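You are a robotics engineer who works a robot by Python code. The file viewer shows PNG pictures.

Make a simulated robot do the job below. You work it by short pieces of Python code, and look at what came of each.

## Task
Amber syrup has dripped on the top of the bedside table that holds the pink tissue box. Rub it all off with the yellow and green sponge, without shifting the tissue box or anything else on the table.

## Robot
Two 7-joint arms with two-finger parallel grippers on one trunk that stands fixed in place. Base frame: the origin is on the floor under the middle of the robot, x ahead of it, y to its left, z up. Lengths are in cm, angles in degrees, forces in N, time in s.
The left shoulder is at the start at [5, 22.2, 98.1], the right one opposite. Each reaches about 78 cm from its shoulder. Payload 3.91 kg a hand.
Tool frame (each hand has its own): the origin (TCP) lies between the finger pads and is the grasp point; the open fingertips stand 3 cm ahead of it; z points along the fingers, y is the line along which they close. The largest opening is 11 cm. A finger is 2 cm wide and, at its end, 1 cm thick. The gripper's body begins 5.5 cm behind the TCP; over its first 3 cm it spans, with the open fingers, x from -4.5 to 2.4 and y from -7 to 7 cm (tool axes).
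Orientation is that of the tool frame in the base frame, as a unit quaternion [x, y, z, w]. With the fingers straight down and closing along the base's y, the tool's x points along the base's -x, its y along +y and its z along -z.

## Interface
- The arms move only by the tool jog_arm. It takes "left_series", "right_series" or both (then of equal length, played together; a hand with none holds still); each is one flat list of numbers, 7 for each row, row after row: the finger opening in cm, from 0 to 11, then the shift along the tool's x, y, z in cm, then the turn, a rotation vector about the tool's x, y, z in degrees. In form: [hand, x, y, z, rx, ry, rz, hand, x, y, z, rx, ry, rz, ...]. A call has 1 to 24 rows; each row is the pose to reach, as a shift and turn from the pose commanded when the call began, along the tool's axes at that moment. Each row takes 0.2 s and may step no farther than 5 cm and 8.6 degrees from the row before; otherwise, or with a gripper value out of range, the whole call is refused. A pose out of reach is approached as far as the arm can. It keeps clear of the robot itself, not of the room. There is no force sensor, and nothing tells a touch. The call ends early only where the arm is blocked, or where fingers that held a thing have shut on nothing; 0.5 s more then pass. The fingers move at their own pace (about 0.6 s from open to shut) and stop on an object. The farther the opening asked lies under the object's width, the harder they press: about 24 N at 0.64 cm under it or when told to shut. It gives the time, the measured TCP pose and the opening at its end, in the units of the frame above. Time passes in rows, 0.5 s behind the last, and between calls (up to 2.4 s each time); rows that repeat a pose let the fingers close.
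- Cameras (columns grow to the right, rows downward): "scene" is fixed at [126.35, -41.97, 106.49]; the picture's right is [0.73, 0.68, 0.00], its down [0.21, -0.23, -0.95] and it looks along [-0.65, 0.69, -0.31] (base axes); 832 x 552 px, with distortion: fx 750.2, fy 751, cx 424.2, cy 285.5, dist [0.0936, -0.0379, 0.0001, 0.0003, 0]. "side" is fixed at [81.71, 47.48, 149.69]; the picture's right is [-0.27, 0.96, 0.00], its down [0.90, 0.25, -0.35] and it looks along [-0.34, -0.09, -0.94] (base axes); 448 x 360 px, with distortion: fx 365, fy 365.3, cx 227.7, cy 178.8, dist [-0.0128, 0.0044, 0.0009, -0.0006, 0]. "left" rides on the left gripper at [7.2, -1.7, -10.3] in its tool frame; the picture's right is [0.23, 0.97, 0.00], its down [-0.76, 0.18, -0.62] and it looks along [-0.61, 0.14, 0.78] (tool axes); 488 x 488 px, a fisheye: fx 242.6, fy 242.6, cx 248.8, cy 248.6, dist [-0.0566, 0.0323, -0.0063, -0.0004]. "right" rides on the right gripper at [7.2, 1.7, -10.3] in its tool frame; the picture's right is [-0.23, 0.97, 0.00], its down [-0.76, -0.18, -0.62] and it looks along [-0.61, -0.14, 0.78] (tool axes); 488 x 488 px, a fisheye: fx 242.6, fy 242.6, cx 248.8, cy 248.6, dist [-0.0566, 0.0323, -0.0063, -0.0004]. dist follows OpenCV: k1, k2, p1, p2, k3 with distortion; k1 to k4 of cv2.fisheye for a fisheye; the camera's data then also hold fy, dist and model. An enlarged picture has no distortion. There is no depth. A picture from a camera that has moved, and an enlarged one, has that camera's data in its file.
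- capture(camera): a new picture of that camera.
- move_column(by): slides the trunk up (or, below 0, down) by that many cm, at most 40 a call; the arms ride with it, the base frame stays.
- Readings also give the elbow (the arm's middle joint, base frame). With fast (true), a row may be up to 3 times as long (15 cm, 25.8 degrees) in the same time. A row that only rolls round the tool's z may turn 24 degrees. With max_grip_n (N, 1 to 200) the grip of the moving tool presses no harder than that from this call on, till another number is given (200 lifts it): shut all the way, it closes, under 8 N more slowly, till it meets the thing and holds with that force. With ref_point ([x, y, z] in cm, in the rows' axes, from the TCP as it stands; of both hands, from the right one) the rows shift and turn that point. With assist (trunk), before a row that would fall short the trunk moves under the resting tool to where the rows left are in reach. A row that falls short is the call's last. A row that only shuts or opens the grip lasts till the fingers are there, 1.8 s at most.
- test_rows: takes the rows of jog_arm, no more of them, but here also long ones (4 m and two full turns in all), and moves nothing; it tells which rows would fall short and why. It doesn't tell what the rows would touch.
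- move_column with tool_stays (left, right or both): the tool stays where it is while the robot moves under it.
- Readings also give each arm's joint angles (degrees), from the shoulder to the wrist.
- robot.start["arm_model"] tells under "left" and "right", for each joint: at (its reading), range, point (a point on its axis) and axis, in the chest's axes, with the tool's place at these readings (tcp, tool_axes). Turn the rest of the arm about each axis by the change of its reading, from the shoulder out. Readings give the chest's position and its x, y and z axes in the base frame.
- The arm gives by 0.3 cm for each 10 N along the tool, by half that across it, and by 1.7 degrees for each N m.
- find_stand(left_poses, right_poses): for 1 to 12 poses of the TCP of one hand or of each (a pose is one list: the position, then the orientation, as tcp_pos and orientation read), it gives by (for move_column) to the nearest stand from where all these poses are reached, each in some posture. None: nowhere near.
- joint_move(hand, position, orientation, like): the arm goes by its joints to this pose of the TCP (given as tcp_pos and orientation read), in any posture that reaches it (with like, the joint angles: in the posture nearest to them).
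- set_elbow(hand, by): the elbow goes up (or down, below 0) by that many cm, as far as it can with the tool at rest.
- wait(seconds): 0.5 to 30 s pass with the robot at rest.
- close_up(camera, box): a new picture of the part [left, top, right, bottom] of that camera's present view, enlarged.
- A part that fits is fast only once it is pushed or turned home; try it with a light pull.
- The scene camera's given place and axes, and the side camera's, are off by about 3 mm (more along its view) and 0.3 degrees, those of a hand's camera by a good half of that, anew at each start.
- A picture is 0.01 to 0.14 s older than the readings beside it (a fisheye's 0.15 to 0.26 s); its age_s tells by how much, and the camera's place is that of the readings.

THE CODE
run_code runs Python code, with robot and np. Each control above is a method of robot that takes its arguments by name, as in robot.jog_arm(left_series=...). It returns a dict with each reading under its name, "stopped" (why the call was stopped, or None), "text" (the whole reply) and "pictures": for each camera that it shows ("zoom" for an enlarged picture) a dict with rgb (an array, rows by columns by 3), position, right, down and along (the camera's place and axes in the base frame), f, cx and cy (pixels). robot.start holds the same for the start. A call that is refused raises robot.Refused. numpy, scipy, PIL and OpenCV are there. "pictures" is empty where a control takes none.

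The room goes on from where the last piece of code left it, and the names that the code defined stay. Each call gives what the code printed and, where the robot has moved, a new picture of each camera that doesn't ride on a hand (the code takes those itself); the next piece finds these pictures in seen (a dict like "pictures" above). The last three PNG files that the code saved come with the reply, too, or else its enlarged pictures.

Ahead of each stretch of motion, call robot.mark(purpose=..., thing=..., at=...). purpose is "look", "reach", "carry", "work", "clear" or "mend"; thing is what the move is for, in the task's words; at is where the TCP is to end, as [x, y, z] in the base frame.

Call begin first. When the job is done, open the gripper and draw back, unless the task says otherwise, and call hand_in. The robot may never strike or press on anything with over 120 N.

Request:
begin()

```text
The code runs in /workdir/runs/start0.
time_s: 0.0
left_tcp_pos: [15.91, 55.27, 76.04]
left_orientation: [0.0, 1.0, -0.001, 0.0]
left_finger_gap: 11.0
left_joint angles: [82.7, 15.2, 93.4, 114.5, 97.0, 91.6, 50.1]
left_elbow: [32.97, 32.11, 94.54]
right_tcp_pos: [46.46, 2.65, 74.81]
right_orientation: [0.001, 1.0, -0.001, 0.0]
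right_finger_gap: 11.01
right_joint angles: [83.5, 6.5, -89.1, 76.1, -96.3, 88.7, -110.3]
right_elbow: [34.76, -23.82, 94.66]
trunk travel left (down, up): [-22.3, 25.9]
chest position: [-0.05, 0.07, 98.05]
chest axes: [[1.0, -0.0002, 0.0], [0.0002, 1.0, 0.0], [0.0, 0.0, 1.0]]
at 0 s; pictures: scene, side
```

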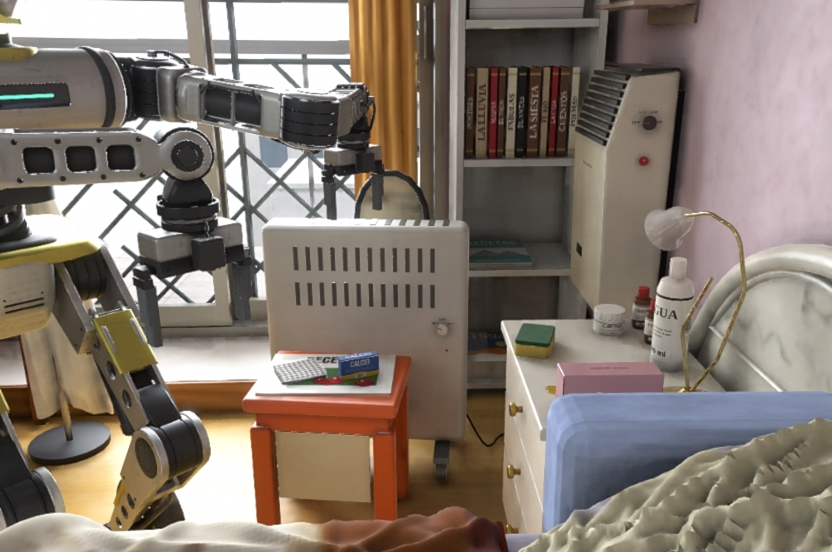

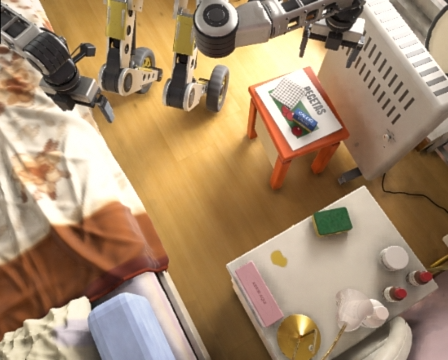

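```python
print(robot.start.keys())
print(robot.start['arm_model'])
from PIL import Image
a=robot.close_up(camera='side',box=[215,170,448,360])
print(a['text'])
b=robot.close_up(camera='scene',box=[480,260,740,432])
c=robot.close_up(camera='side',box=[225,225,315,300])
print({k:v for k,v in a['pictures']['zoom'].items() if k!='rgb'}, a['pictures']['zoom']['rgb'].shape)
```

```text
dict_keys(['stopped', 'text', 'time_s', 'left_tcp_pos', 'left_orientation', 'left_finger_gap', 'left_joint angles', 'left_elbow', 'right_tcp_pos', 'right_orientation', 'right_finger_gap', 'right_joint angles', 'right_elbow', 'trunk travel left (down, up)', 'chest position', 'chest axes', 'pictures', 'arm_model'])
{'left': {'at': [82.66, 15.25, 93.38, 114.48, 97.04, 91.63, 50.14], 'range': [[-66.0, 170.0], [-23.0, 147.0], [-147.0, 147.0], [2.0, 144.0], [-164.0, 164.0], [-115.0, 115.0], [-172.0, 172.0]], 'point': [[5.0, 15.78, 0.0], [5.0, 22.22, 0.0], [13.54, 24.57, -1.1], [32.94, 31.98, -3.72], [28.56, 40.33, -3.7], [16.02, 55.36, -3.15], [16.02, 55.36, -8.65]], 'axis': [[0.0, -1.0, 0.0], [0.1278, 0.0, 0.9918], [-0.9569, -0.263, 0.1233], [0.1122, 0.0569, 0.9921], [0.6404, -0.7675, -0.0284], [-0.7679, -0.6406, 0.0001], [0.0001, 0.0, 1.0]], 'slides': [False, False, False, False, False, False, False], 'tcp': [16.02, 55.36, -22.15], 'tool_axes': [[-1.0, 0.0003, 0.0001], [0.0003, 1.0, 0.0], [-0.0001, 0.0, -1.0]]}, 'right': {'at': [83.5, 6.5, -89.07, 76.12, -96.3, 88.67, -110.27], 'range': [[-66.0, 170.0], [-23.0, 147.0], [-147.0, 147.0], [2.0, 144.0], [-164.0, 164.0], [-115.0, 115.0], [-172.0, 172.0]], 'point': [[5.0, -15.78, 0.0], [5.0, -22.22, 0.0], [13.81, -23.23, -1.0], [34.61, -23.6, -3.34], [39.67, -15.66, -3.78], [46.48, 2.69, -4.25], [46.48, 2.69, -9.75]], 'axis': [[0.0, -1.0, 0.0], [-0.1133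, 0.0, -0.9936], [0.9872, -0.1132, -0.1126], [0.1114, -0.0161, 0.9936], [0.3477, 0.9373, -0.0238], [-0.9376, 0.3478, 0.0003], [-0.0005, -0.0004, -1.0]], 'slides': [False, False, False, False, False, False, False], 'tcp': [46.47, 2.69, -23.25], 'tool_axes': [[-1.0, 0.0015, 0.0005], [0.0015, 1.0, -0.0004], [-0.0005, -0.0004, -1.0]]}}
1.88 times; it has an f, cx and cy of its own
{'position': array([ 81.71,  47.48, 149.69]), 'right': array([-0.269 ,  0.9632,  0.    ]), 'down': array([ 0.9026,  0.252 , -0.349 ]), 'along': array([-0.3362, -0.0939, -0.9371]), 'f': 685.1, 'cx': 27.6, 'cy': 16.8, 'age_s': 0.121} (358, 448, 3)
at 0 s; pictures: 002_zoom.png, 003_zoom.png, 004_zoom.png
```

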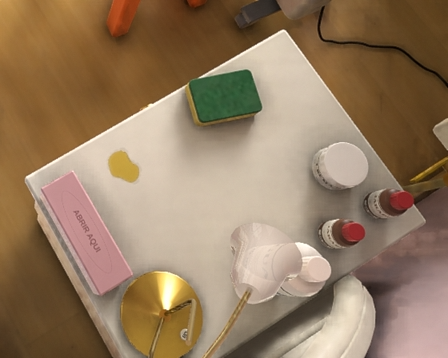

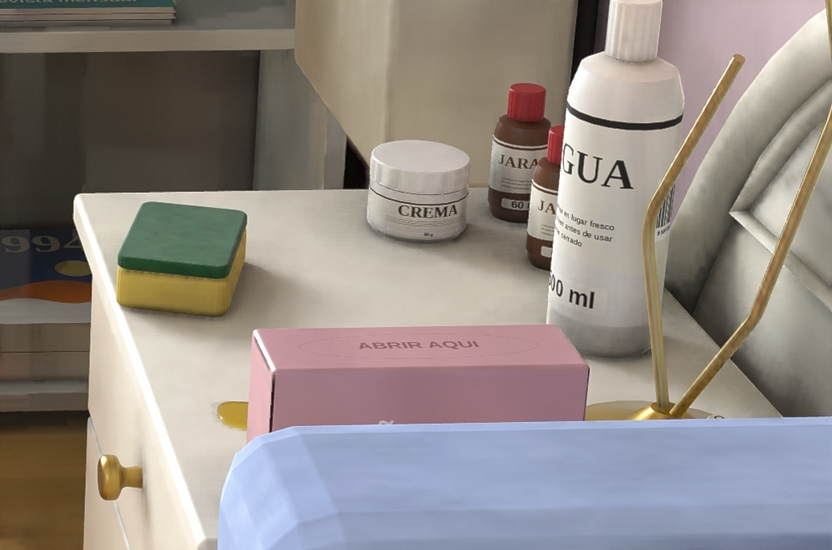

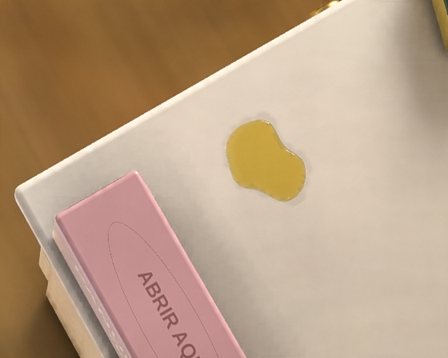

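```python
Z={}
Z['side_all']=a['pictures']['zoom']; Z['scene_all']=b['pictures']['zoom']; Z['side_blot']=c['pictures']['zoom']
Z['side_sp']=robot.close_up(camera='side',box=[300,182,385,250])['pictures']['zoom']
Z['scene_sp']=robot.close_up(camera='scene',box=[490,305,630,398])['pictures']['zoom']
for k in Z: print(k,{q:v for q,v in Z[k].items() if q!='rgb'},Z[k]['rgb'].shape)
for h in ['left','right']:
    r=robot.capture(camera=h); Z[h+'0']=r['pictures'][h]
    print({q:v for q,v in Z[h+'0'].items() if q!='rgb'})
Image.fromarray(Z['side_sp']['rgb']).resize((896,716),Image.BICUBIC).save('a.png')
Image.fromarray(Z['scene_sp']['rgb']).save('b.png')
Image.fromarray(np.hstack([Z['left0']['rgb'],Z['right0']['rgb']])).save('c.png')
```

```text
side_all {'position': array([ 81.71,  47.48, 149.69]), 'right': array([-0.269 ,  0.9632,  0.    ]), 'down': array([ 0.9026,  0.252 , -0.349 ]), 'along': array([-0.3362, -0.0939, -0.9371]), 'f': 685.1, 'cx': 27.6, 'cy': 16.8, 'age_s': 0.121} (358, 448, 3)
scene_all {'position': array([126.35, -41.97, 106.49]), 'right': array([0.7304, 0.6831, 0.    ]), 'down': array([ 0.2149, -0.2297, -0.9492]), 'along': array([-0.6484,  0.6933, -0.3146]), 'f': 2411.8, 'cx': -173.4, 'cy': 81.7, 'age_s': 0.103} (550, 832, 3)
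side_blot {'position': array([ 81.71,  47.48, 149.69]), 'right': array([-0.269 ,  0.9632,  0.    ]), 'down': array([ 0.9026,  0.252 , -0.349 ]), 'along': array([-0.3362, -0.0939, -0.9371]), 'f': 1741.5, 'cx': 21.7, 'cy': -220.4, 'age_s': 0.121} (358, 448, 3)
side_sp {'position': array([ 81.71,  47.48, 149.69]), 'right': array([-0.269 ,  0.9632,  0.    ]), 'down': array([ 0.9026,  0.252 , -0.349 ]), 'along': array([-0.3362, -0.0939, -0.9371]), 'f': 1912.6, 'cx': -379.1, 'cy': -15.8, 'age_s': 0.121} (358, 448, 3)
scene_sp {'position': array([126.35, -41.97, 106.49]), 'right': array([0.7304, 0.6831, 0.    ]), 'down': array([ 0.2149, -0.2297, -0.9492]), 'along': array([-0.6484,  0.6933, -0.3146]), 'f': 4454.1, 'cx': -385.7, 'cy': -114.8, 'age_s': 0.103} (550, 832, 3)
{'position': array([ 8.83, 53.79, 86.32]), 'right': array([-2.272e-01,  9.739e-01, -1.000e-04]), 'down': array([0.7608, 0.1776, 0.6241]), 'along': array([ 0.6078,  0.1417, -0.7813]), 'f': 242.6, 'cx': 248.8, 'cy': 248.6, 'fy': 242.6, 'dist': array([-0.0566,  0.0323, -0.0063, -0.0004]), 'model': 'fisheye', 'age_s': 0.239}
{'position': array([39.25,  4.42, 85.24]), 'right': array([2.285e-01, 9.736e-01, 3.000e-04]), 'down': array([ 0.7607, -0.1786,  0.624 ]), 'along': array([ 0.6076, -0.1423, -0.7814]), 'f': 242.6, 'cx': 248.8, 'cy': 248.6, 'fy': 242.6, 'dist': array([-0.0566,  0.0323, -0.0063, -0.0004]), 'model': 'fisheye', 'age_s': 0.191}
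at 0 s; pictures: a.png, b.png, c.png
```

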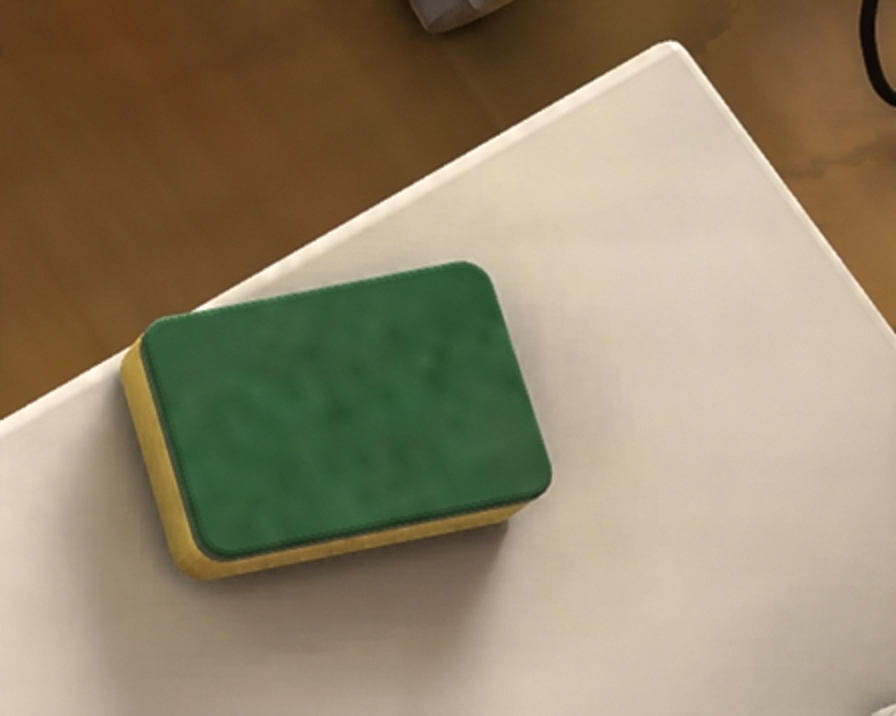

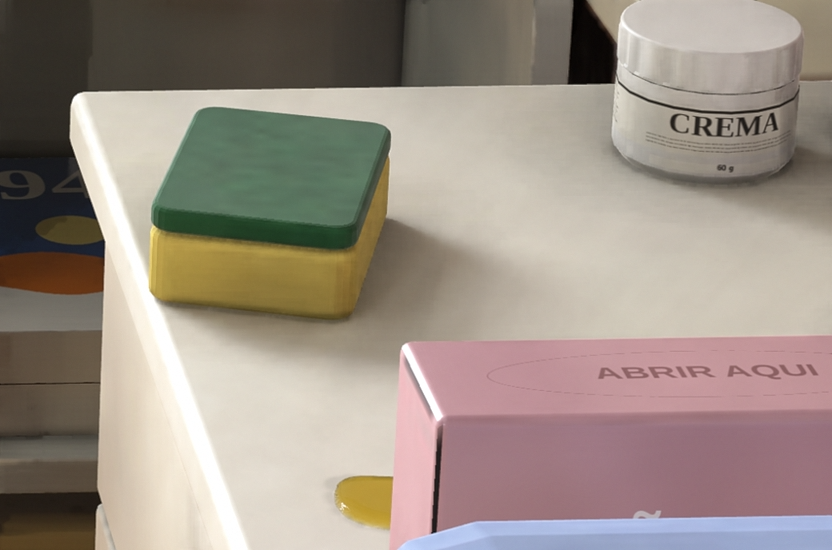

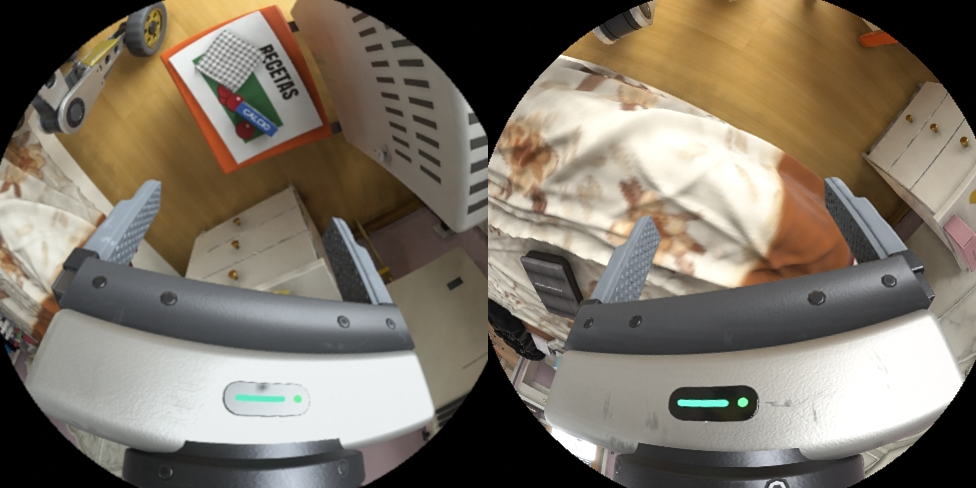

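```python
import cv2
from scipy.spatial.transform import Rotation as Rot
np.set_printoptions(precision=2,suppress=True)
def ray(P,u,v):
    if 'dist' in P and P.get('model')=='fisheye':
        K=np.array([[P['f'],0,P['cx']],[0,P['fy'],P['cy']],[0,0,1]])
        x,y=cv2.fisheye.undistortPoints(np.array([[[u,v]]],float),K,np.array(P['dist']))[0,0]
    elif 'dist' in P:
        K=np.array([[P['f'],0,P['cx']],[0,P['fy'],P['cy']],[0,0,1]])
        x,y=cv2.undistortPoints(np.array([[[u,v]]],float),K,np.array(P['dist']))[0,0]
    else:
        x=(u-P['cx'])/P['f']; y=(v-P['cy'])/P['f']
    d=P['along']+x*P['right']+y*P['down']
    return np.array(P['position']),d/np.linalg.norm(d)
def tri(*rs):
    A=np.zeros((3,3));b=np.zeros(3)
    for o,d in rs:
        M=np.eye(3)-np.outer(d,d);A+=M;b+=M@o
    p=np.linalg.solve(A,b)
    return p,[round(float(np.linalg.norm(np.cross(p-o,d))),2) for o,d in rs]
def onz(P,u,v,z):
    o,d=ray(P,u,v);return o+d*(z-o[2])/d[2]
def proj(P,p):
    q=np.array(p,float)-P['position'];c=np.array([q@P['right'],q@P['down'],q@P['along']])
    if 'dist' in P:
        K=np.array([[P['f'],0,P['cx']],[0,P['fy'],P['cy']],[0,0,1]])
        if P.get('model')=='fisheye':
            return cv2.fisheye.projectPoints(c.reshape(1,1,3),np.zeros(3),np.zeros(3),K,np.array(P['dist']))[0].ravel()
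        return cv2.projectPoints(c.reshape(1,1,3),np.zeros(3),np.zeros(3),K,np.array(P['dist']))[0].ravel()
    return np.array([P['cx']+P['f']*c[0]/c[2],P['cy']+P['f']*c[1]/c[2]])
S=Z['side_sp'];C=Z['scene_sp']
print('table corner',tri(ray(S,674/2,44/2),ray(C,78,93)))
for n,(s,c_) in {'A':((138,323),(149,211)),'B':((483,254),(198,104)),'C':((557,489),(392,123)),'D':((211,560),(355,229))}.items():
    print(n,tri(ray(S,s[0]/2,s[1]/2),ray(C,*c_)))
print('bottomD',tri(ray(S,192/2,580/2),ray(C,350,320)))
Bl=Z['side_blot']
print('box c1',tri(ray(Bl,136,171),ray(C,404,343)))
print('box c2',tri(ray(Bl,55,216),ray(C,440,419)))
SA=Z['side_all'];CA=Z['scene_all']
print('box c3',tri(ray(SA,133,276),ray(CA,556,324)))
print('box c4',tri(ray(SA,101,294),ray(CA,590,364)))
print('cream',tri(ray(SA,345,165),ray(CA,420,154)))
print('water cap',tri(ray(SA,316,270),ray(seen['scene'] if 'seen' in globals() and 'scene' in seen else robot.start['pictures']['scene'],679,259)))
SC=robot.start['pictures']['scene'];SD=robot.start['pictures']['side']
print('lamp shade',tri(ray(SA,262,262),ray(SC,668,226)))
print('lamp neck',tri(ray(SA,248,292),ray(SC,688,215)))
```

```text
table corner (array([37.8 , 76.25, 50.19]), [0.28, 0.28])
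A (array([50.58, 63.03, 53.31]), [0.27, 0.27])
B (array([46.38, 71.35, 53.42]), [0.29, 0.29])
C (array([52.09, 74.16, 53.46]), [0.3, 0.3])
D (array([56.23, 65.98, 53.41]), [0.27, 0.27])
bottomD (array([56.06, 66.21, 50.24]), [0.29, 0.29])
box c1 (array([68.36, 49.92, 58.57]), [0.22, 0.22])
box c2 (array([71.68, 46.5 , 58.63]), [0.23, 0.23])
box c3 (array([78.8 , 60.3 , 58.63]), [0.18, 0.18])
box c4 (array([82.02, 57.01, 58.67]), [0.33, 0.33])
cream (array([57.14, 85.51, 55.28]), [0.22, 0.22])
water cap (array([73.3 , 77.75, 70.25]), [0.25, 0.25])
lamp shade (array([74.67, 69.61, 77.7 ]), [0.1, 0.1])
lamp neck (array([78.11, 68.06, 80.26]), [0.31, 0.31])
at 0 s; pictures: none, as the robot has not moved
```

```python
zt=50.2
def topview(P,z,x0,x1,y0,y1,s=12):
    xs=np.arange(x0,x1,1/s);ys=np.arange(y1,y0,-1/s)
    X,Y=np.meshgrid(xs,ys);Q=np.stack([X,Y,np.full_like(X,z)],-1)-P['position']
    c=np.stack([Q@P['right'],Q@P['down'],Q@P['along']],-1)
    if 'dist' in P:
        K=np.array([[P['f'],0,P['cx']],[0,P['fy'],P['cy']],[0,0,1]])
        fn=cv2.fisheye.projectPoints if P.get('model')=='fisheye' else cv2.projectPoints
        uv=fn(c.reshape(-1,1,3),np.zeros(3),np.zeros(3),K,np.array(P['dist']))[0].reshape(c.shape[0],c.shape[1],2)
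    else:
        uv=np.stack([P['cx']+P['f']*c[...,0]/c[...,2],P['cy']+P['f']*c[...,1]/c[...,2]],-1)
    im=cv2.remap(np.ascontiguousarray(P['rgb']),uv[...,0].astype('f4'),uv[...,1].astype('f4'),cv2.INTER_CUBIC)
    return im
def grid(im,x0,x1,y0,y1,s,st=5):
    im=im.copy()
    for x in range(int(np.ceil(x0/st)*st),int(x1),st):
        cv2.line(im,(int((x-x0)*s),0),(int((x-x0)*s),im.shape[0]),(0,120,255),1);cv2.putText(im,str(x),(int((x-x0)*s)+2,12),0,0.4,(255,0,0))
    for y in range(int(np.ceil(y0/st)*st),int(y1),st):
        cv2.line(im,(0,int((y1-y)*s)),(im.shape[1],int((y1-y)*s)),(0,120,255),1);cv2.putText(im,str(y),(2,int((y1-y)*s)-2),0,0.4,(255,0,0))
    return im
Image.fromarray(grid(topview(SA,zt,30,95,38,103),30,95,38,103,12)).save('a.png')
hsv=cv2.cvtColor(Bl['rgb'],cv2.COLOR_RGB2HSV)
m=np.zeros(hsv.shape[:2],'u1');m[110:210,215:315]=(hsv[110:210,215:315,1]>110)
cn=max(cv2.findContours(m,cv2.RETR_EXTERNAL,cv2.CHAIN_APPROX_NONE)[0],key=len)[:,0]
blot=np.array([onz(Bl,u,v,zt) for u,v in cn])
c0=onz(Bl,15,190,zt); c1=onz(S,337,22,zt)
ev=(c1-c0)/np.linalg.norm(c1-c0); eu=np.array([ev[1],-ev[0],0])
print(c0,c1,eu,ev)
uv=lambda p: np.stack([(np.array(p)-c0)@eu,(np.array(p)-c0)@ev],-1)
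print('blot',blot.mean(0),uv(blot).min(0),uv(blot).max(0))
print('box',uv([onz(Bl,136,171,58.6),onz(Bl,55,216,58.6),onz(SA,133,276,58.6)]))
print('lamp base',uv([onz(SA,160,272,51.2),onz(SA,122,310,51.2),onz(SA,202,305,51.2)]))
print('sponge',uv([onz(S,s[0]/2,s[1]/2,53.4) for s in [(138,323),(483,254),(557,489),(211,560)]]))
print('blot scene left',uv(onz(C,335,495,zt)))
print('stool',tri(ray(SD,349,135),ray(SC,411,357)),tri(ray(SD,286,157),ray(SC,397,404)))
robot.close_up(camera='side',box=[290,0,448,190])
robot.close_up(camera='side',box=[0,30,260,360])
Image.fromarray(cv2.resize(SD['rgb'],None,fx=2,fy=2,interpolation=cv2.INTER_CUBIC)).save('b.png')
Image.fromarray(cv2.resize(Z['right0']['rgb'],None,fx=2,fy=2,interpolation=cv2.INTER_CUBIC)).save('c.png')
```

```text
[69.76 43.75 50.2 ] [37.54 76.12 50.2 ] [0.71 0.71 0.  ] [-0.71  0.71  0.  ]
blot [64.45 56.88 50.2 ] [ 3.13 11.05] [ 7.94 14.88]
box [[ 3.15  5.42]
 [ 3.07  0.66]
 [17.92  5.42]]
lamp base [[19.82  9.77]
 [21.32  2.8 ]
 [25.99 12.38]]
sponge [[-0.24 27.24]
 [ 2.62 36.15]
 [ 8.64 34.14]
 [ 5.83 25.38]]
blot scene left [ 3.69 13.37]
stool (array([14.37, 72.65, 36.12]), [0.47, 0.47]) (array([28.82, 53.39, 36.49]), [0.67, 0.67])
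at 0 s; pictures: a.png, b.png, c.png
```

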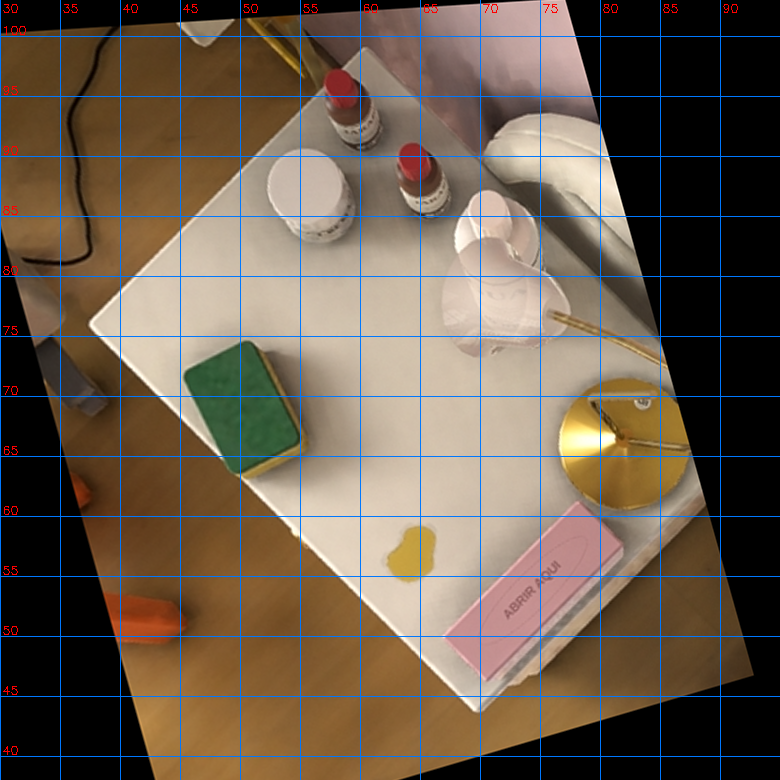

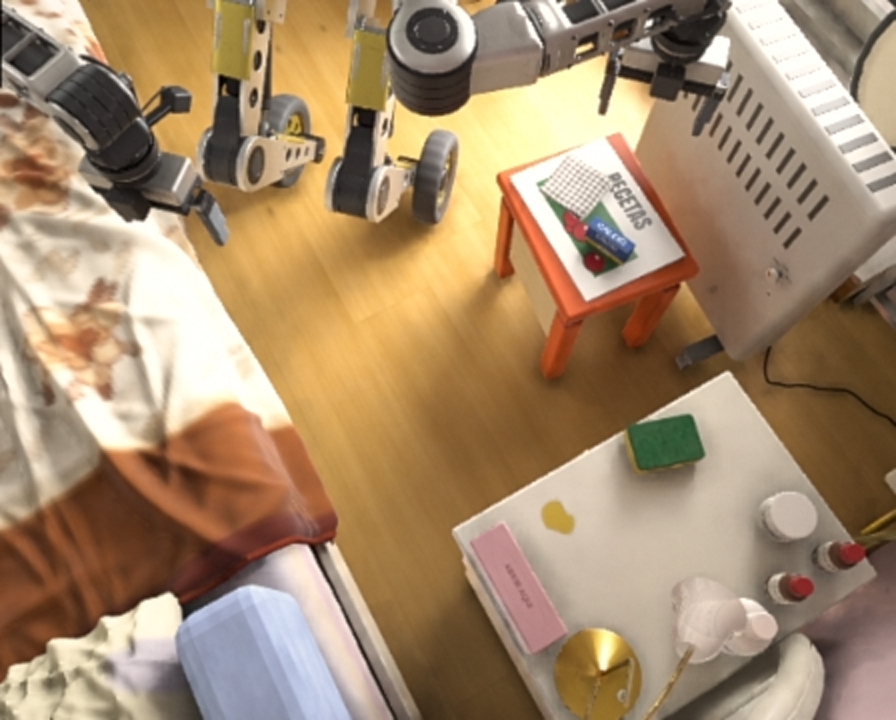

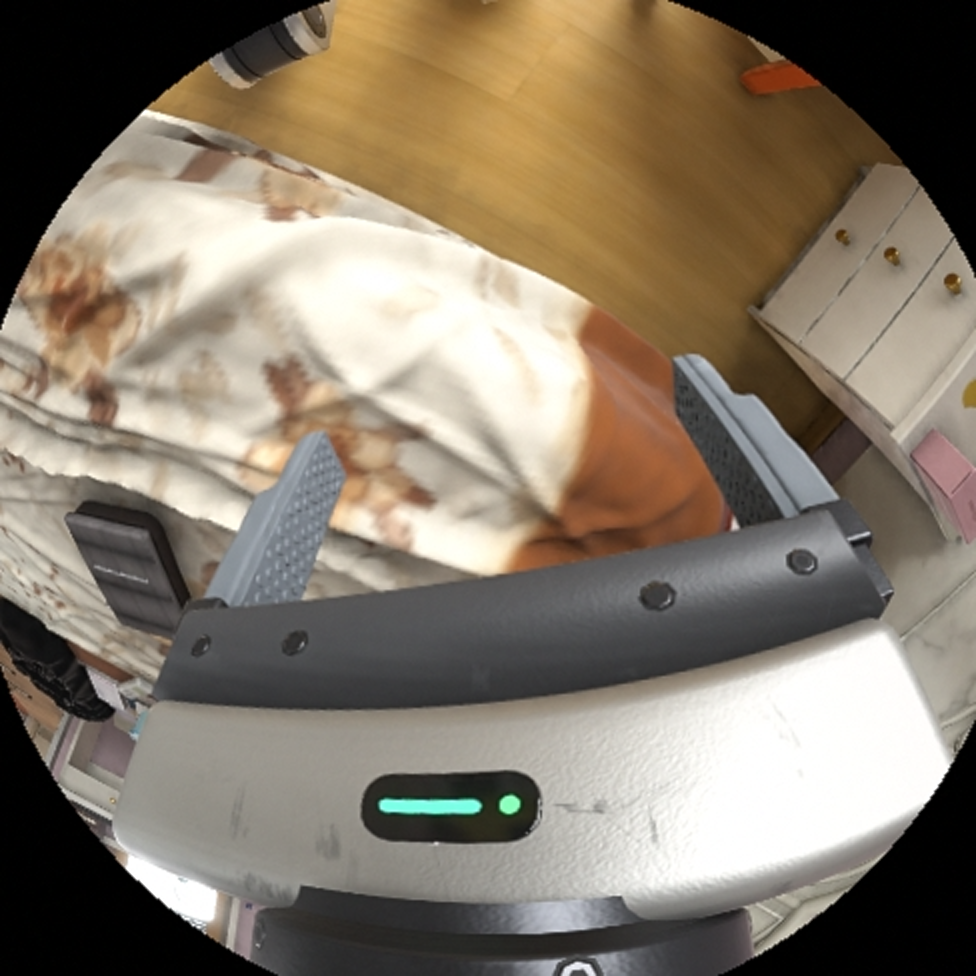

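```python
R0=Z['right0'];L0=Z['left0']
print('flower',tri(ray(SD,50,152),ray(R0,145,187)))
print('orange edge',tri(ray(SD,118,201),ray(R0,295,160)))
print('table c0',tri(ray(Bl,15,190),ray(R0,481,202)))
print('Lknee',tri(ray(SD,183,94),ray(SC,168,452)))
print('Rknee',tri(ray(SD,121,80),ray(SC,22,508)))
print('heater top near corner',tri(ray(SD,436,116),ray(SC,466,226)))
for u,v in [(60,10),(92,120),(118,190),(150,215),(167,268)]: print('bed edge',onz(SD,u,v,45),onz(SD,u,v,30))
def tool(az,tilt):
    a=np.radians(az);t=np.radians(tilt)
    r=np.array([np.cos(a),np.sin(a),0]);z=np.sin(t)*r+np.array([0,0,-np.cos(t)]);y=np.array([-np.sin(a),np.cos(a),0])
    return Rot.from_matrix(np.stack([np.cross(y,z),y,z],1))
XY=lambda u,v,z: np.array([*(c0+u*eu+v*ev)[:2],z])
for tl in [40,45,50,55]:
    ps=[list(np.array([50.1,68,53.7]))+list(tool(27,tl).as_quat()),list(XY(7,14.5,53.4))+list(tool(32,tl).as_quat())]
    r=robot.find_stand(left_poses=[[float(x) for x in p] for p in ps]);print(tl,r['text'])
z1=robot.close_up(camera='scene',box=[0,180,420,552])
z2=robot.close_up(camera='side',box=[40,0,240,160])
```

```text
flower (array([ 50.91, -18.36,  46.28]), [0.21, 0.21])
orange edge (array([56.96,  7.82, 40.41]), [2.96, 2.96])
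table c0 (array([66.02, 46.32, 54.49]), [4.87, 4.87])
Lknee (array([14.84, 12.25, 37.91]), [0.14, 0.14])
Rknee (array([ 15.72, -10.92,  39.14]), [0.11, 0.11])
heater top near corner (array([18.95, 87.39, 65.11]), [0.35, 0.35])
bed edge [ -3.62 -41.08  45.  ] [-15.84 -53.77  30.  ]
bed edge [ 36.34 -11.15  45.  ] [ 29.84 -19.55  30.  ]
bed edge [56.56  5.97 45.  ] [52.96  0.02 30.  ]
bed edge [61.29 17.96 45.  ] [58.37 13.73 30.  ]
bed edge [74.44 27.76 45.  ] [73.39 24.94 30.  ]
40 by: None
45 by: None
50 by: None
55 by: None
at 0 s; pictures: scene, side, 015_zoom.png, 016_zoom.png
```

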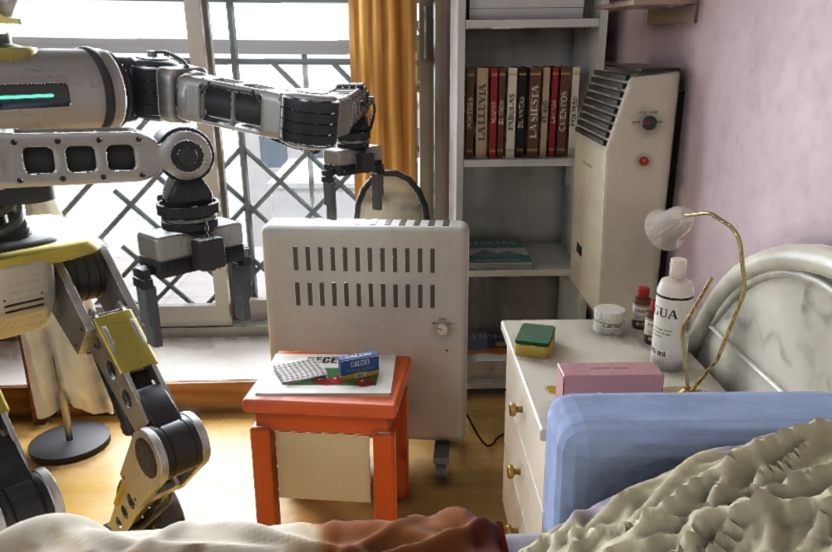

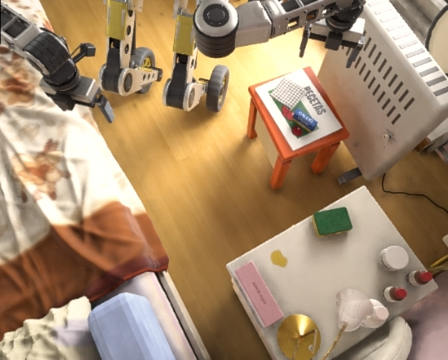

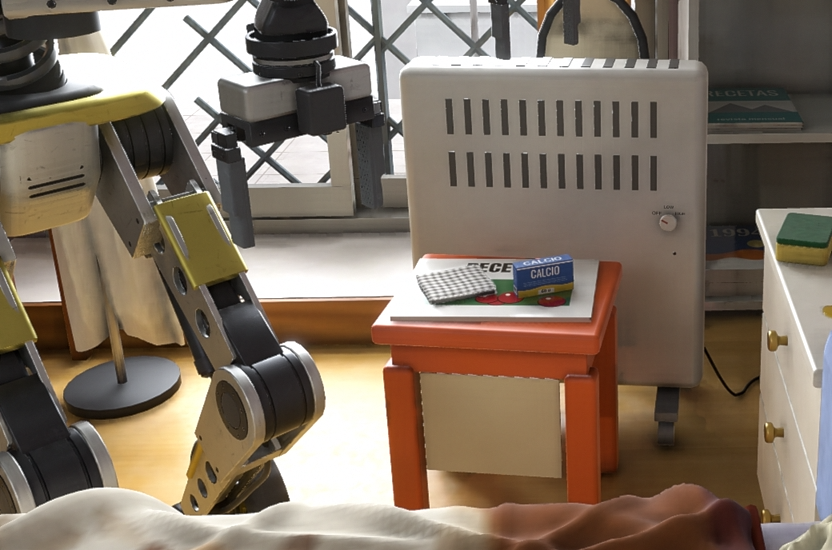

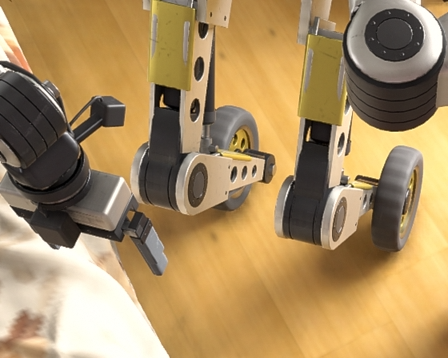

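```python
def fs(*ps):
    return robot.find_stand(left_poses=[[float(x) for x in list(p)+list(R.as_quat())] for p,R in ps])['text']
print(XY(7,14.5,53.4))
for tl in [25,30,35,40,45,50,55,60,65,70,75]:
    print(tl,fs(([50.1,68,53.7],tool(27,tl))),'|',[fs((XY(u,14.5,53.4),tool(30,tl))) for u in [1,3,4,5,6,7]])
```

```text
[64.49 58.96 53.4 ]
25 by: None | ['by: None', 'by: None', 'by: None', 'by: None', 'by: None', 'by: None']
30 by: None | ['by: -20.0', 'by: None', 'by: None', 'by: None', 'by: None', 'by: None']
35 by: -20.0 | ['by: -20.0', 'by: None', 'by: None', 'by: None', 'by: None', 'by: None']
40 by: -20.0 | ['by: -20.0', 'by: -20.0', 'by: -20.0', 'by: None', 'by: None', 'by: None']
45 by: -20.0 | ['by: -20.0', 'by: -20.0', 'by: -20.0', 'by: -20.0', 'by: None', 'by: None']
50 by: -20.0 | ['by: -20.0', 'by: -20.0', 'by: -20.0', 'by: -20.0', 'by: None', 'by: None']
55 by: -20.0 | ['by: -20.0', 'by: -20.0', 'by: -20.0', 'by: -20.0', 'by: -20.0', 'by: None']
60 by: -20.0 | ['by: -20.0', 'by: -20.0', 'by: -20.0', 'by: -20.0', 'by: -20.0', 'by: -20.0']
65 by: -20.0 | ['by: -20.0', 'by: -20.0', 'by: -20.0', 'by: -20.0', 'by: -20.0', 'by: -20.0']
70 by: -20.0 | ['by: -20.0', 'by: -20.0', 'by: -20.0', 'by: -20.0', 'by: -20.0', 'by: -20.0']
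75 by: -20.0 | ['by: -20.0', 'by: -20.0', 'by: -20.0', 'by: -20.0', 'by: -20.0', 'by: -20.0']
at 0 s; pictures: scene, side
```

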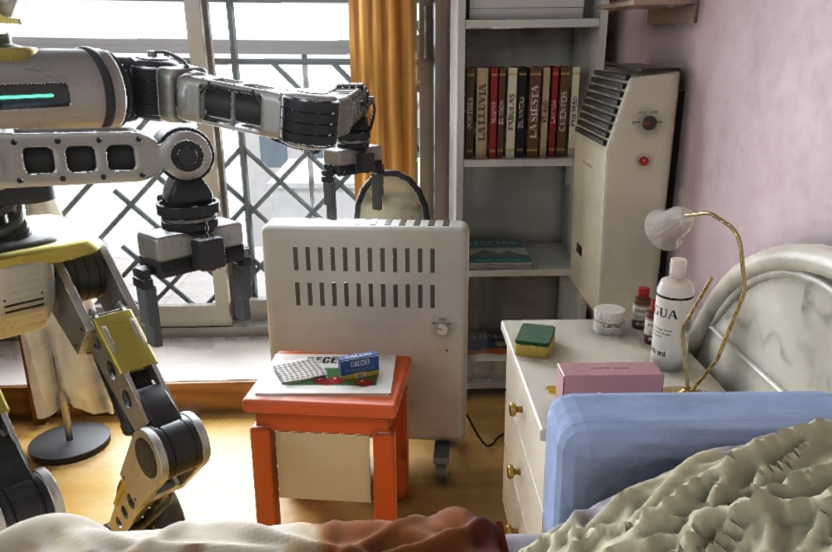

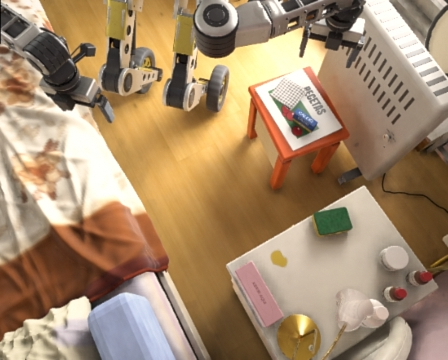

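```python
st=robot.start
cur={'p':np.array(st['left_tcp_pos'],float),'R':Rot.from_quat(st['left_orientation'])}
def rows(poses,base=None):
    base=base or cur; out=[]
    for g,p,R in poses:
        out+=[float(g)]+[float(x) for x in base['R'].inv().apply(np.array(p)-base['p'])]+[float(x) for x in np.degrees((base['R'].inv()*R).as_rotvec())]
    return out
sh=np.array([4.95,22.29,98.05])
for d in [55,56,57,57.5,58,58.5]:
    R=tool(30,60);el=np.radians(20);w=sh+d*np.array([np.cos(el)*np.cos(np.radians(31)),np.cos(el)*np.sin(np.radians(31)),-np.sin(el)])
    p=w+19*R.apply([0,0,1])
    print(d,p,robot.test_rows(left_series=rows([(11,p,R)]))['text'])
K1=robot.close_up(camera='side',box=[85,35,175,115])['pictures']['zoom']
K2=robot.close_up(camera='side',box=[150,45,240,125])['pictures']['zoom']
K3=robot.close_up(camera='scene',box=[0,220,330,552])['pictures']['zoom']
Image.fromarray(cv2.resize(K1['rgb'],None,fx=2,fy=2,interpolation=cv2.INTER_CUBIC)).save('a.png')
Image.fromarray(cv2.resize(K2['rgb'],None,fx=2,fy=2,interpolation=cv2.INTER_CUBIC)).save('b.png')
Image.fromarray(K3['rgb']).save('c.png')
```

```text
55 [63.5  57.14 69.74] every row is in reach
56 [64.31 57.62 69.4 ] every row is in reach
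57 [65.11 58.1  69.05] every row is in reach
57.5 [65.51 58.35 68.88] every row is in reach
58 [65.92 58.59 68.71] every row is in reach
58.5 [66.32 58.83 68.54] every row is in reach
at 0 s; pictures: scene, side, a.png, b.png, c.png
```

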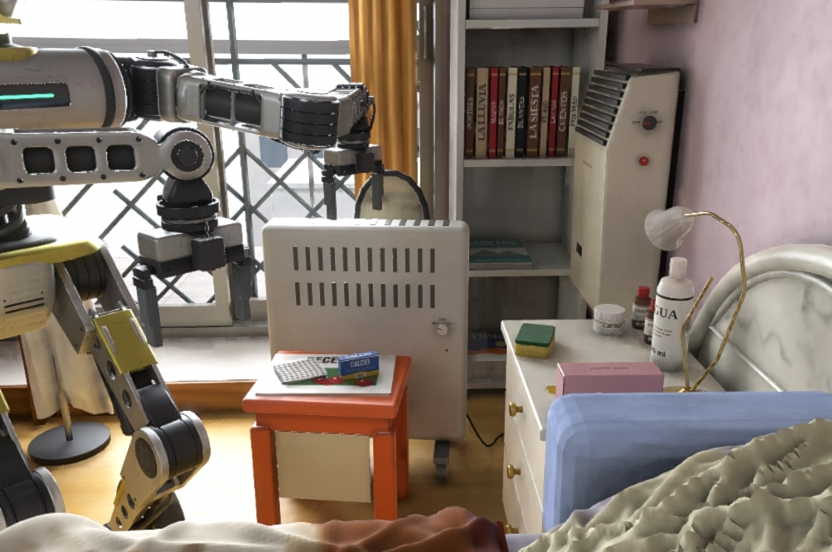

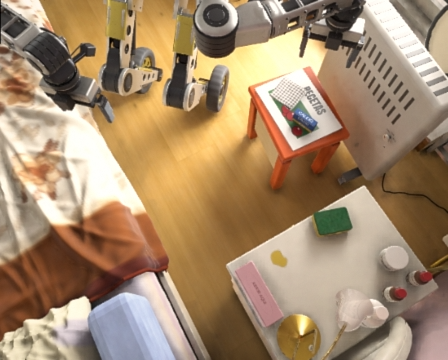

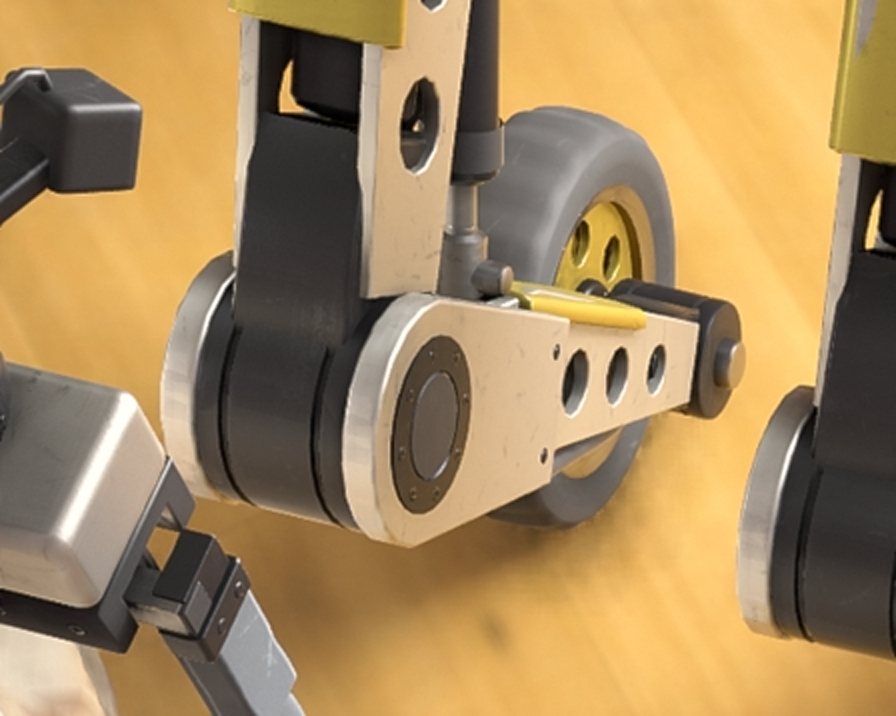

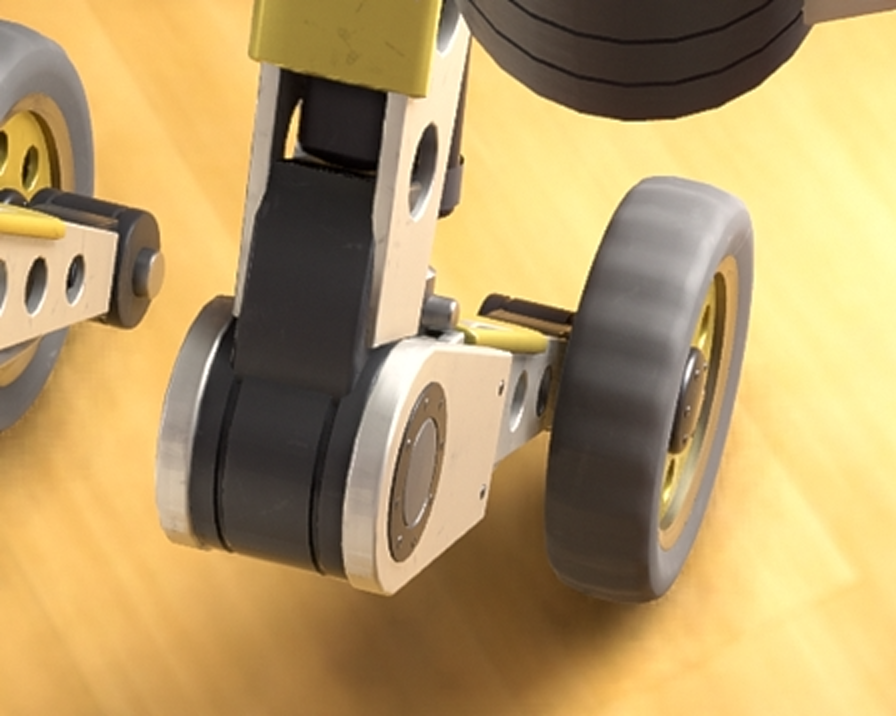

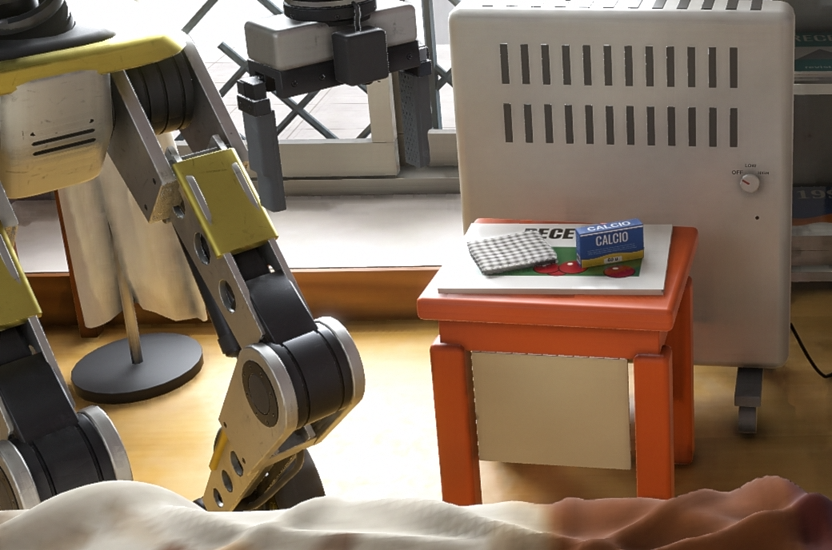

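```python
mir=lambda r:(r[0]*[1,-1,1],r[1]*[1,-1,1])
kn,e=tri(ray(K1,437/2,424/2),mir(ray(K3,259,393)));print(kn,e)
def ony(P,u,v,y):
    o,d=ray(P,u,v);return o+d*(y-o[1])/d[1]
print('outer',onz(K2,421/2,472/2,kn[2]))
print('ankle',ony(K1,738/2,364/2,-8.5),'hip',ony(K3,160,95,12))
print('radius',np.linalg.norm(ony(K1,380/2,470/2,kn[1])-kn))
for by in [0,14,16,18,20,22]:
    hz=67.5-by;az_=10;l=np.hypot(kn[0],(67.5-10)/2);x=np.sqrt(l*l-((hz-az_)/2)**2)
    p=np.array([x+5.5,-17,(hz+az_)/2]);print(by,p,uv(p),proj(SD,p),proj(R0,p))
im=cv2.resize(SD['rgb'],None,fx=2,fy=2,interpolation=cv2.INTER_CUBIC);im2=cv2.resize(R0['rgb'],None,fx=2,fy=2,interpolation=cv2.INTER_CUBIC)
for by in [0,14,16,18,20,22]:
    hz=67.5-by;x=np.sqrt(l*l-((hz-az_)/2)**2);p=np.array([x+5.5,-17,(hz+az_)/2])
    cv2.circle(im,tuple((proj(SD,p)*2).astype(int).tolist()),3,(255,0,0),-1);cv2.circle(im2,tuple((proj(R0,p)*2).astype(int).tolist()),3,(255,0,0),-1)
Image.fromarray(im).save('a.png');Image.fromarray(im2).save('b.png')
```

```text
[16.04 -7.78 39.25] [0.02, 0.02]
outer [16.09 16.08 39.25]
ankle [-8.41 -8.5  10.8 ] hip [-8.01 12.   64.66]
radius 4.997896024966347
0 [ 21.54 -17.    38.75] [-77.03  -9.04] [99.26 89.75] [119.68  48.25]
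14 [ 30.21 -17.    31.75] [-70.88 -15.16] [ 96.35 120.1 ] [144.26  82.56]
16 [ 31.06 -17.    30.75] [-70.29 -15.76] [ 96.37 123.4 ] [146.98  85.6 ]
18 [ 31.84 -17.    29.75] [-69.73 -16.31] [ 96.45 126.51] [149.55  88.32]
20 [ 32.56 -17.    28.75] [-69.22 -16.81] [ 96.59 129.46] [151.97  90.76]
22 [ 33.22 -17.    27.75] [-68.75 -17.28] [ 96.8  132.25] [154.26  92.95]
at 0 s; pictures: a.png, b.png
```

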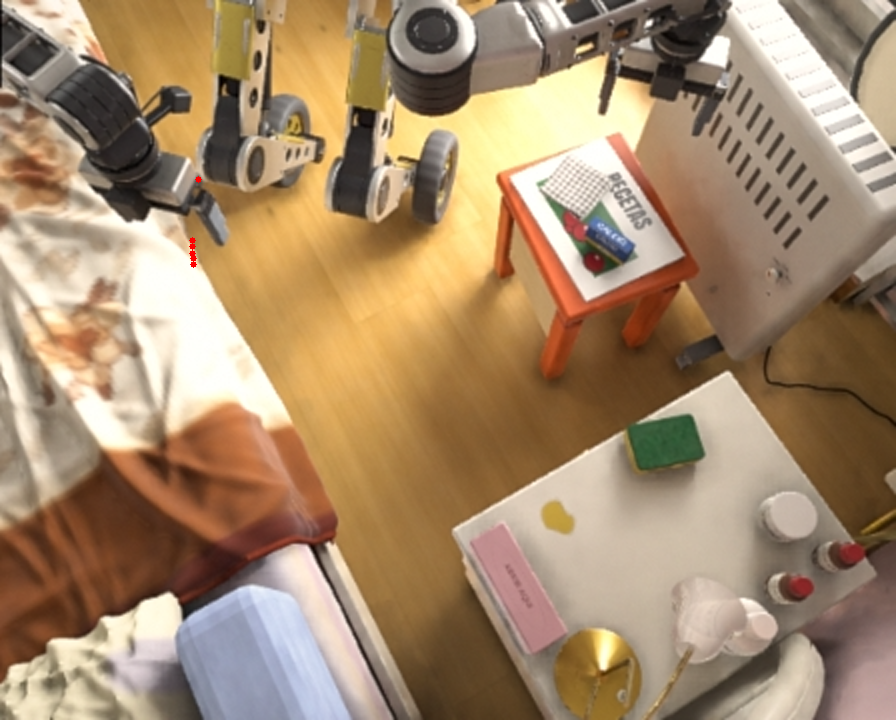

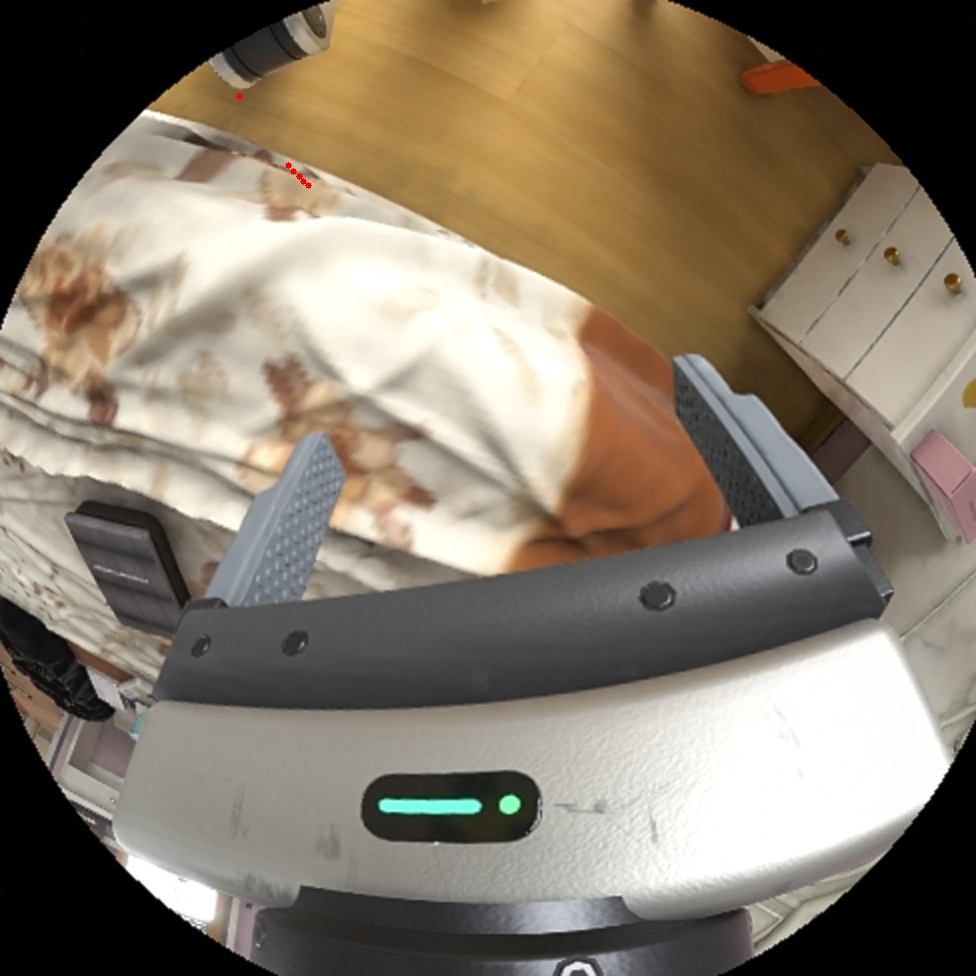

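```python
robot.mark(purpose='reach',thing='yellow and green sponge',at=[15.9,55.3,59.0])
r=robot.move_column(by=-17);print(r['text'])
```

```text
time_s: 2.6
left_tcp_pos: [15.91, 55.33, 58.99]
left_orientation: [0.0, 1.0, -0.001, 0.0]
left_finger_gap: 11.0
left_joint angles: [82.3, 15.2, 93.3, 114.5, 97.2, 91.8, 50.2]
left_elbow: [32.75, 32.18, 77.19]
right_tcp_pos: [46.44, 2.63, 57.95]
right_orientation: [0.001, 1.0, -0.001, 0.0]
right_finger_gap: 11.01
right_joint angles: [83.5, 6.5, -89.1, 76.1, -96.3, 88.7, -110.3]
right_elbow: [34.69, -23.71, 78.08]
trunk travel left (down, up): [-5.3, 42.9]
chest position: [0.01, -0.12, 81.07]
chest axes: [[1.0, 0.0, -0.0001], [0.0, 1.0, 0.0], [0.0001, 0.0, 1.0]]
at 3 s; pictures: scene, side
```

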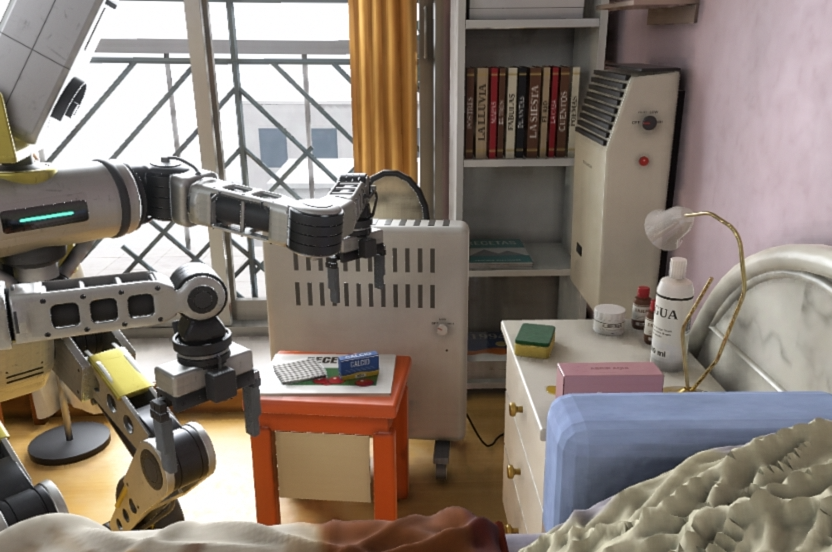

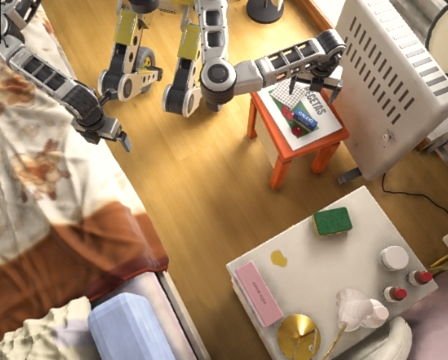

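```python
from scipy.spatial.transform import Slerp
cur={'p':np.array([15.91,55.30,59.02]),'R':Rot.from_quat(r['left_orientation'])}
def seg(p0,R0_,p1,R1,n,g0,g1=None,ease=0.7):
    g1=g0 if g1 is None else g1
    sl=Slerp([0,1],Rot.concatenate([R0_,R1]));out=[]
    for i in range(1,n+1):
        t=i/n;s=(1-ease)*t+ease*(3*t*t-2*t**3);s=min(s,1)
        out.append((g0+(g1-g0)*s,np.array(p0)+(np.array(p1)-np.array(p0))*s,sl(s)))
    return out
def go(poses,**kw):
    global cur,last
    last=robot.jog_arm(left_series=rows(poses),**kw)
    if last['stopped']:
        print('STOPPED',last['text']);cur={'p':np.array(last['left_tcp_pos']),'R':Rot.from_quat(last['left_orientation'])}
    else: cur={'p':np.array(poses[-1][1]),'R':poses[-1][2]}
    print('t',last['time_s'],'cmd',cur['p'],'meas',last['left_tcp_pos'],'rot err',np.degrees((cur['R'].inv()*Rot.from_quat(last['left_orientation'])).as_rotvec()),'gap',last['left_finger_gap'],last['left_joint angles'],last['left_elbow'])
    return last
TL=57;az=27.2
rad=lambda a:np.array([np.cos(np.radians(a)),np.sin(np.radians(a)),0])
G=np.array([51.3,68.6,53.4])-1.3*rad(az);Rg=tool(az,TL)
PG=G-8*Rg.apply([0,0,1])
path=seg(cur['p'],cur['R'],PG,Rg,11,11)
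print(PG,robot.test_rows(left_series=rows(path+[(11,G,Rg),(9,G+[0,0,2],Rg),(9,XY(2,15,53.2),tool(38,TL)),(9,XY(7,14.5,53.1),tool(38,TL)),(9,XY(7,19,53.1),tool(38,TL)),(9,XY(7.5,14.5,53.1),tool(38,TL))]))['text'])
```

```text
[44.18 64.94 57.76] every row is in reach
at 3 s; pictures: scene, side
```

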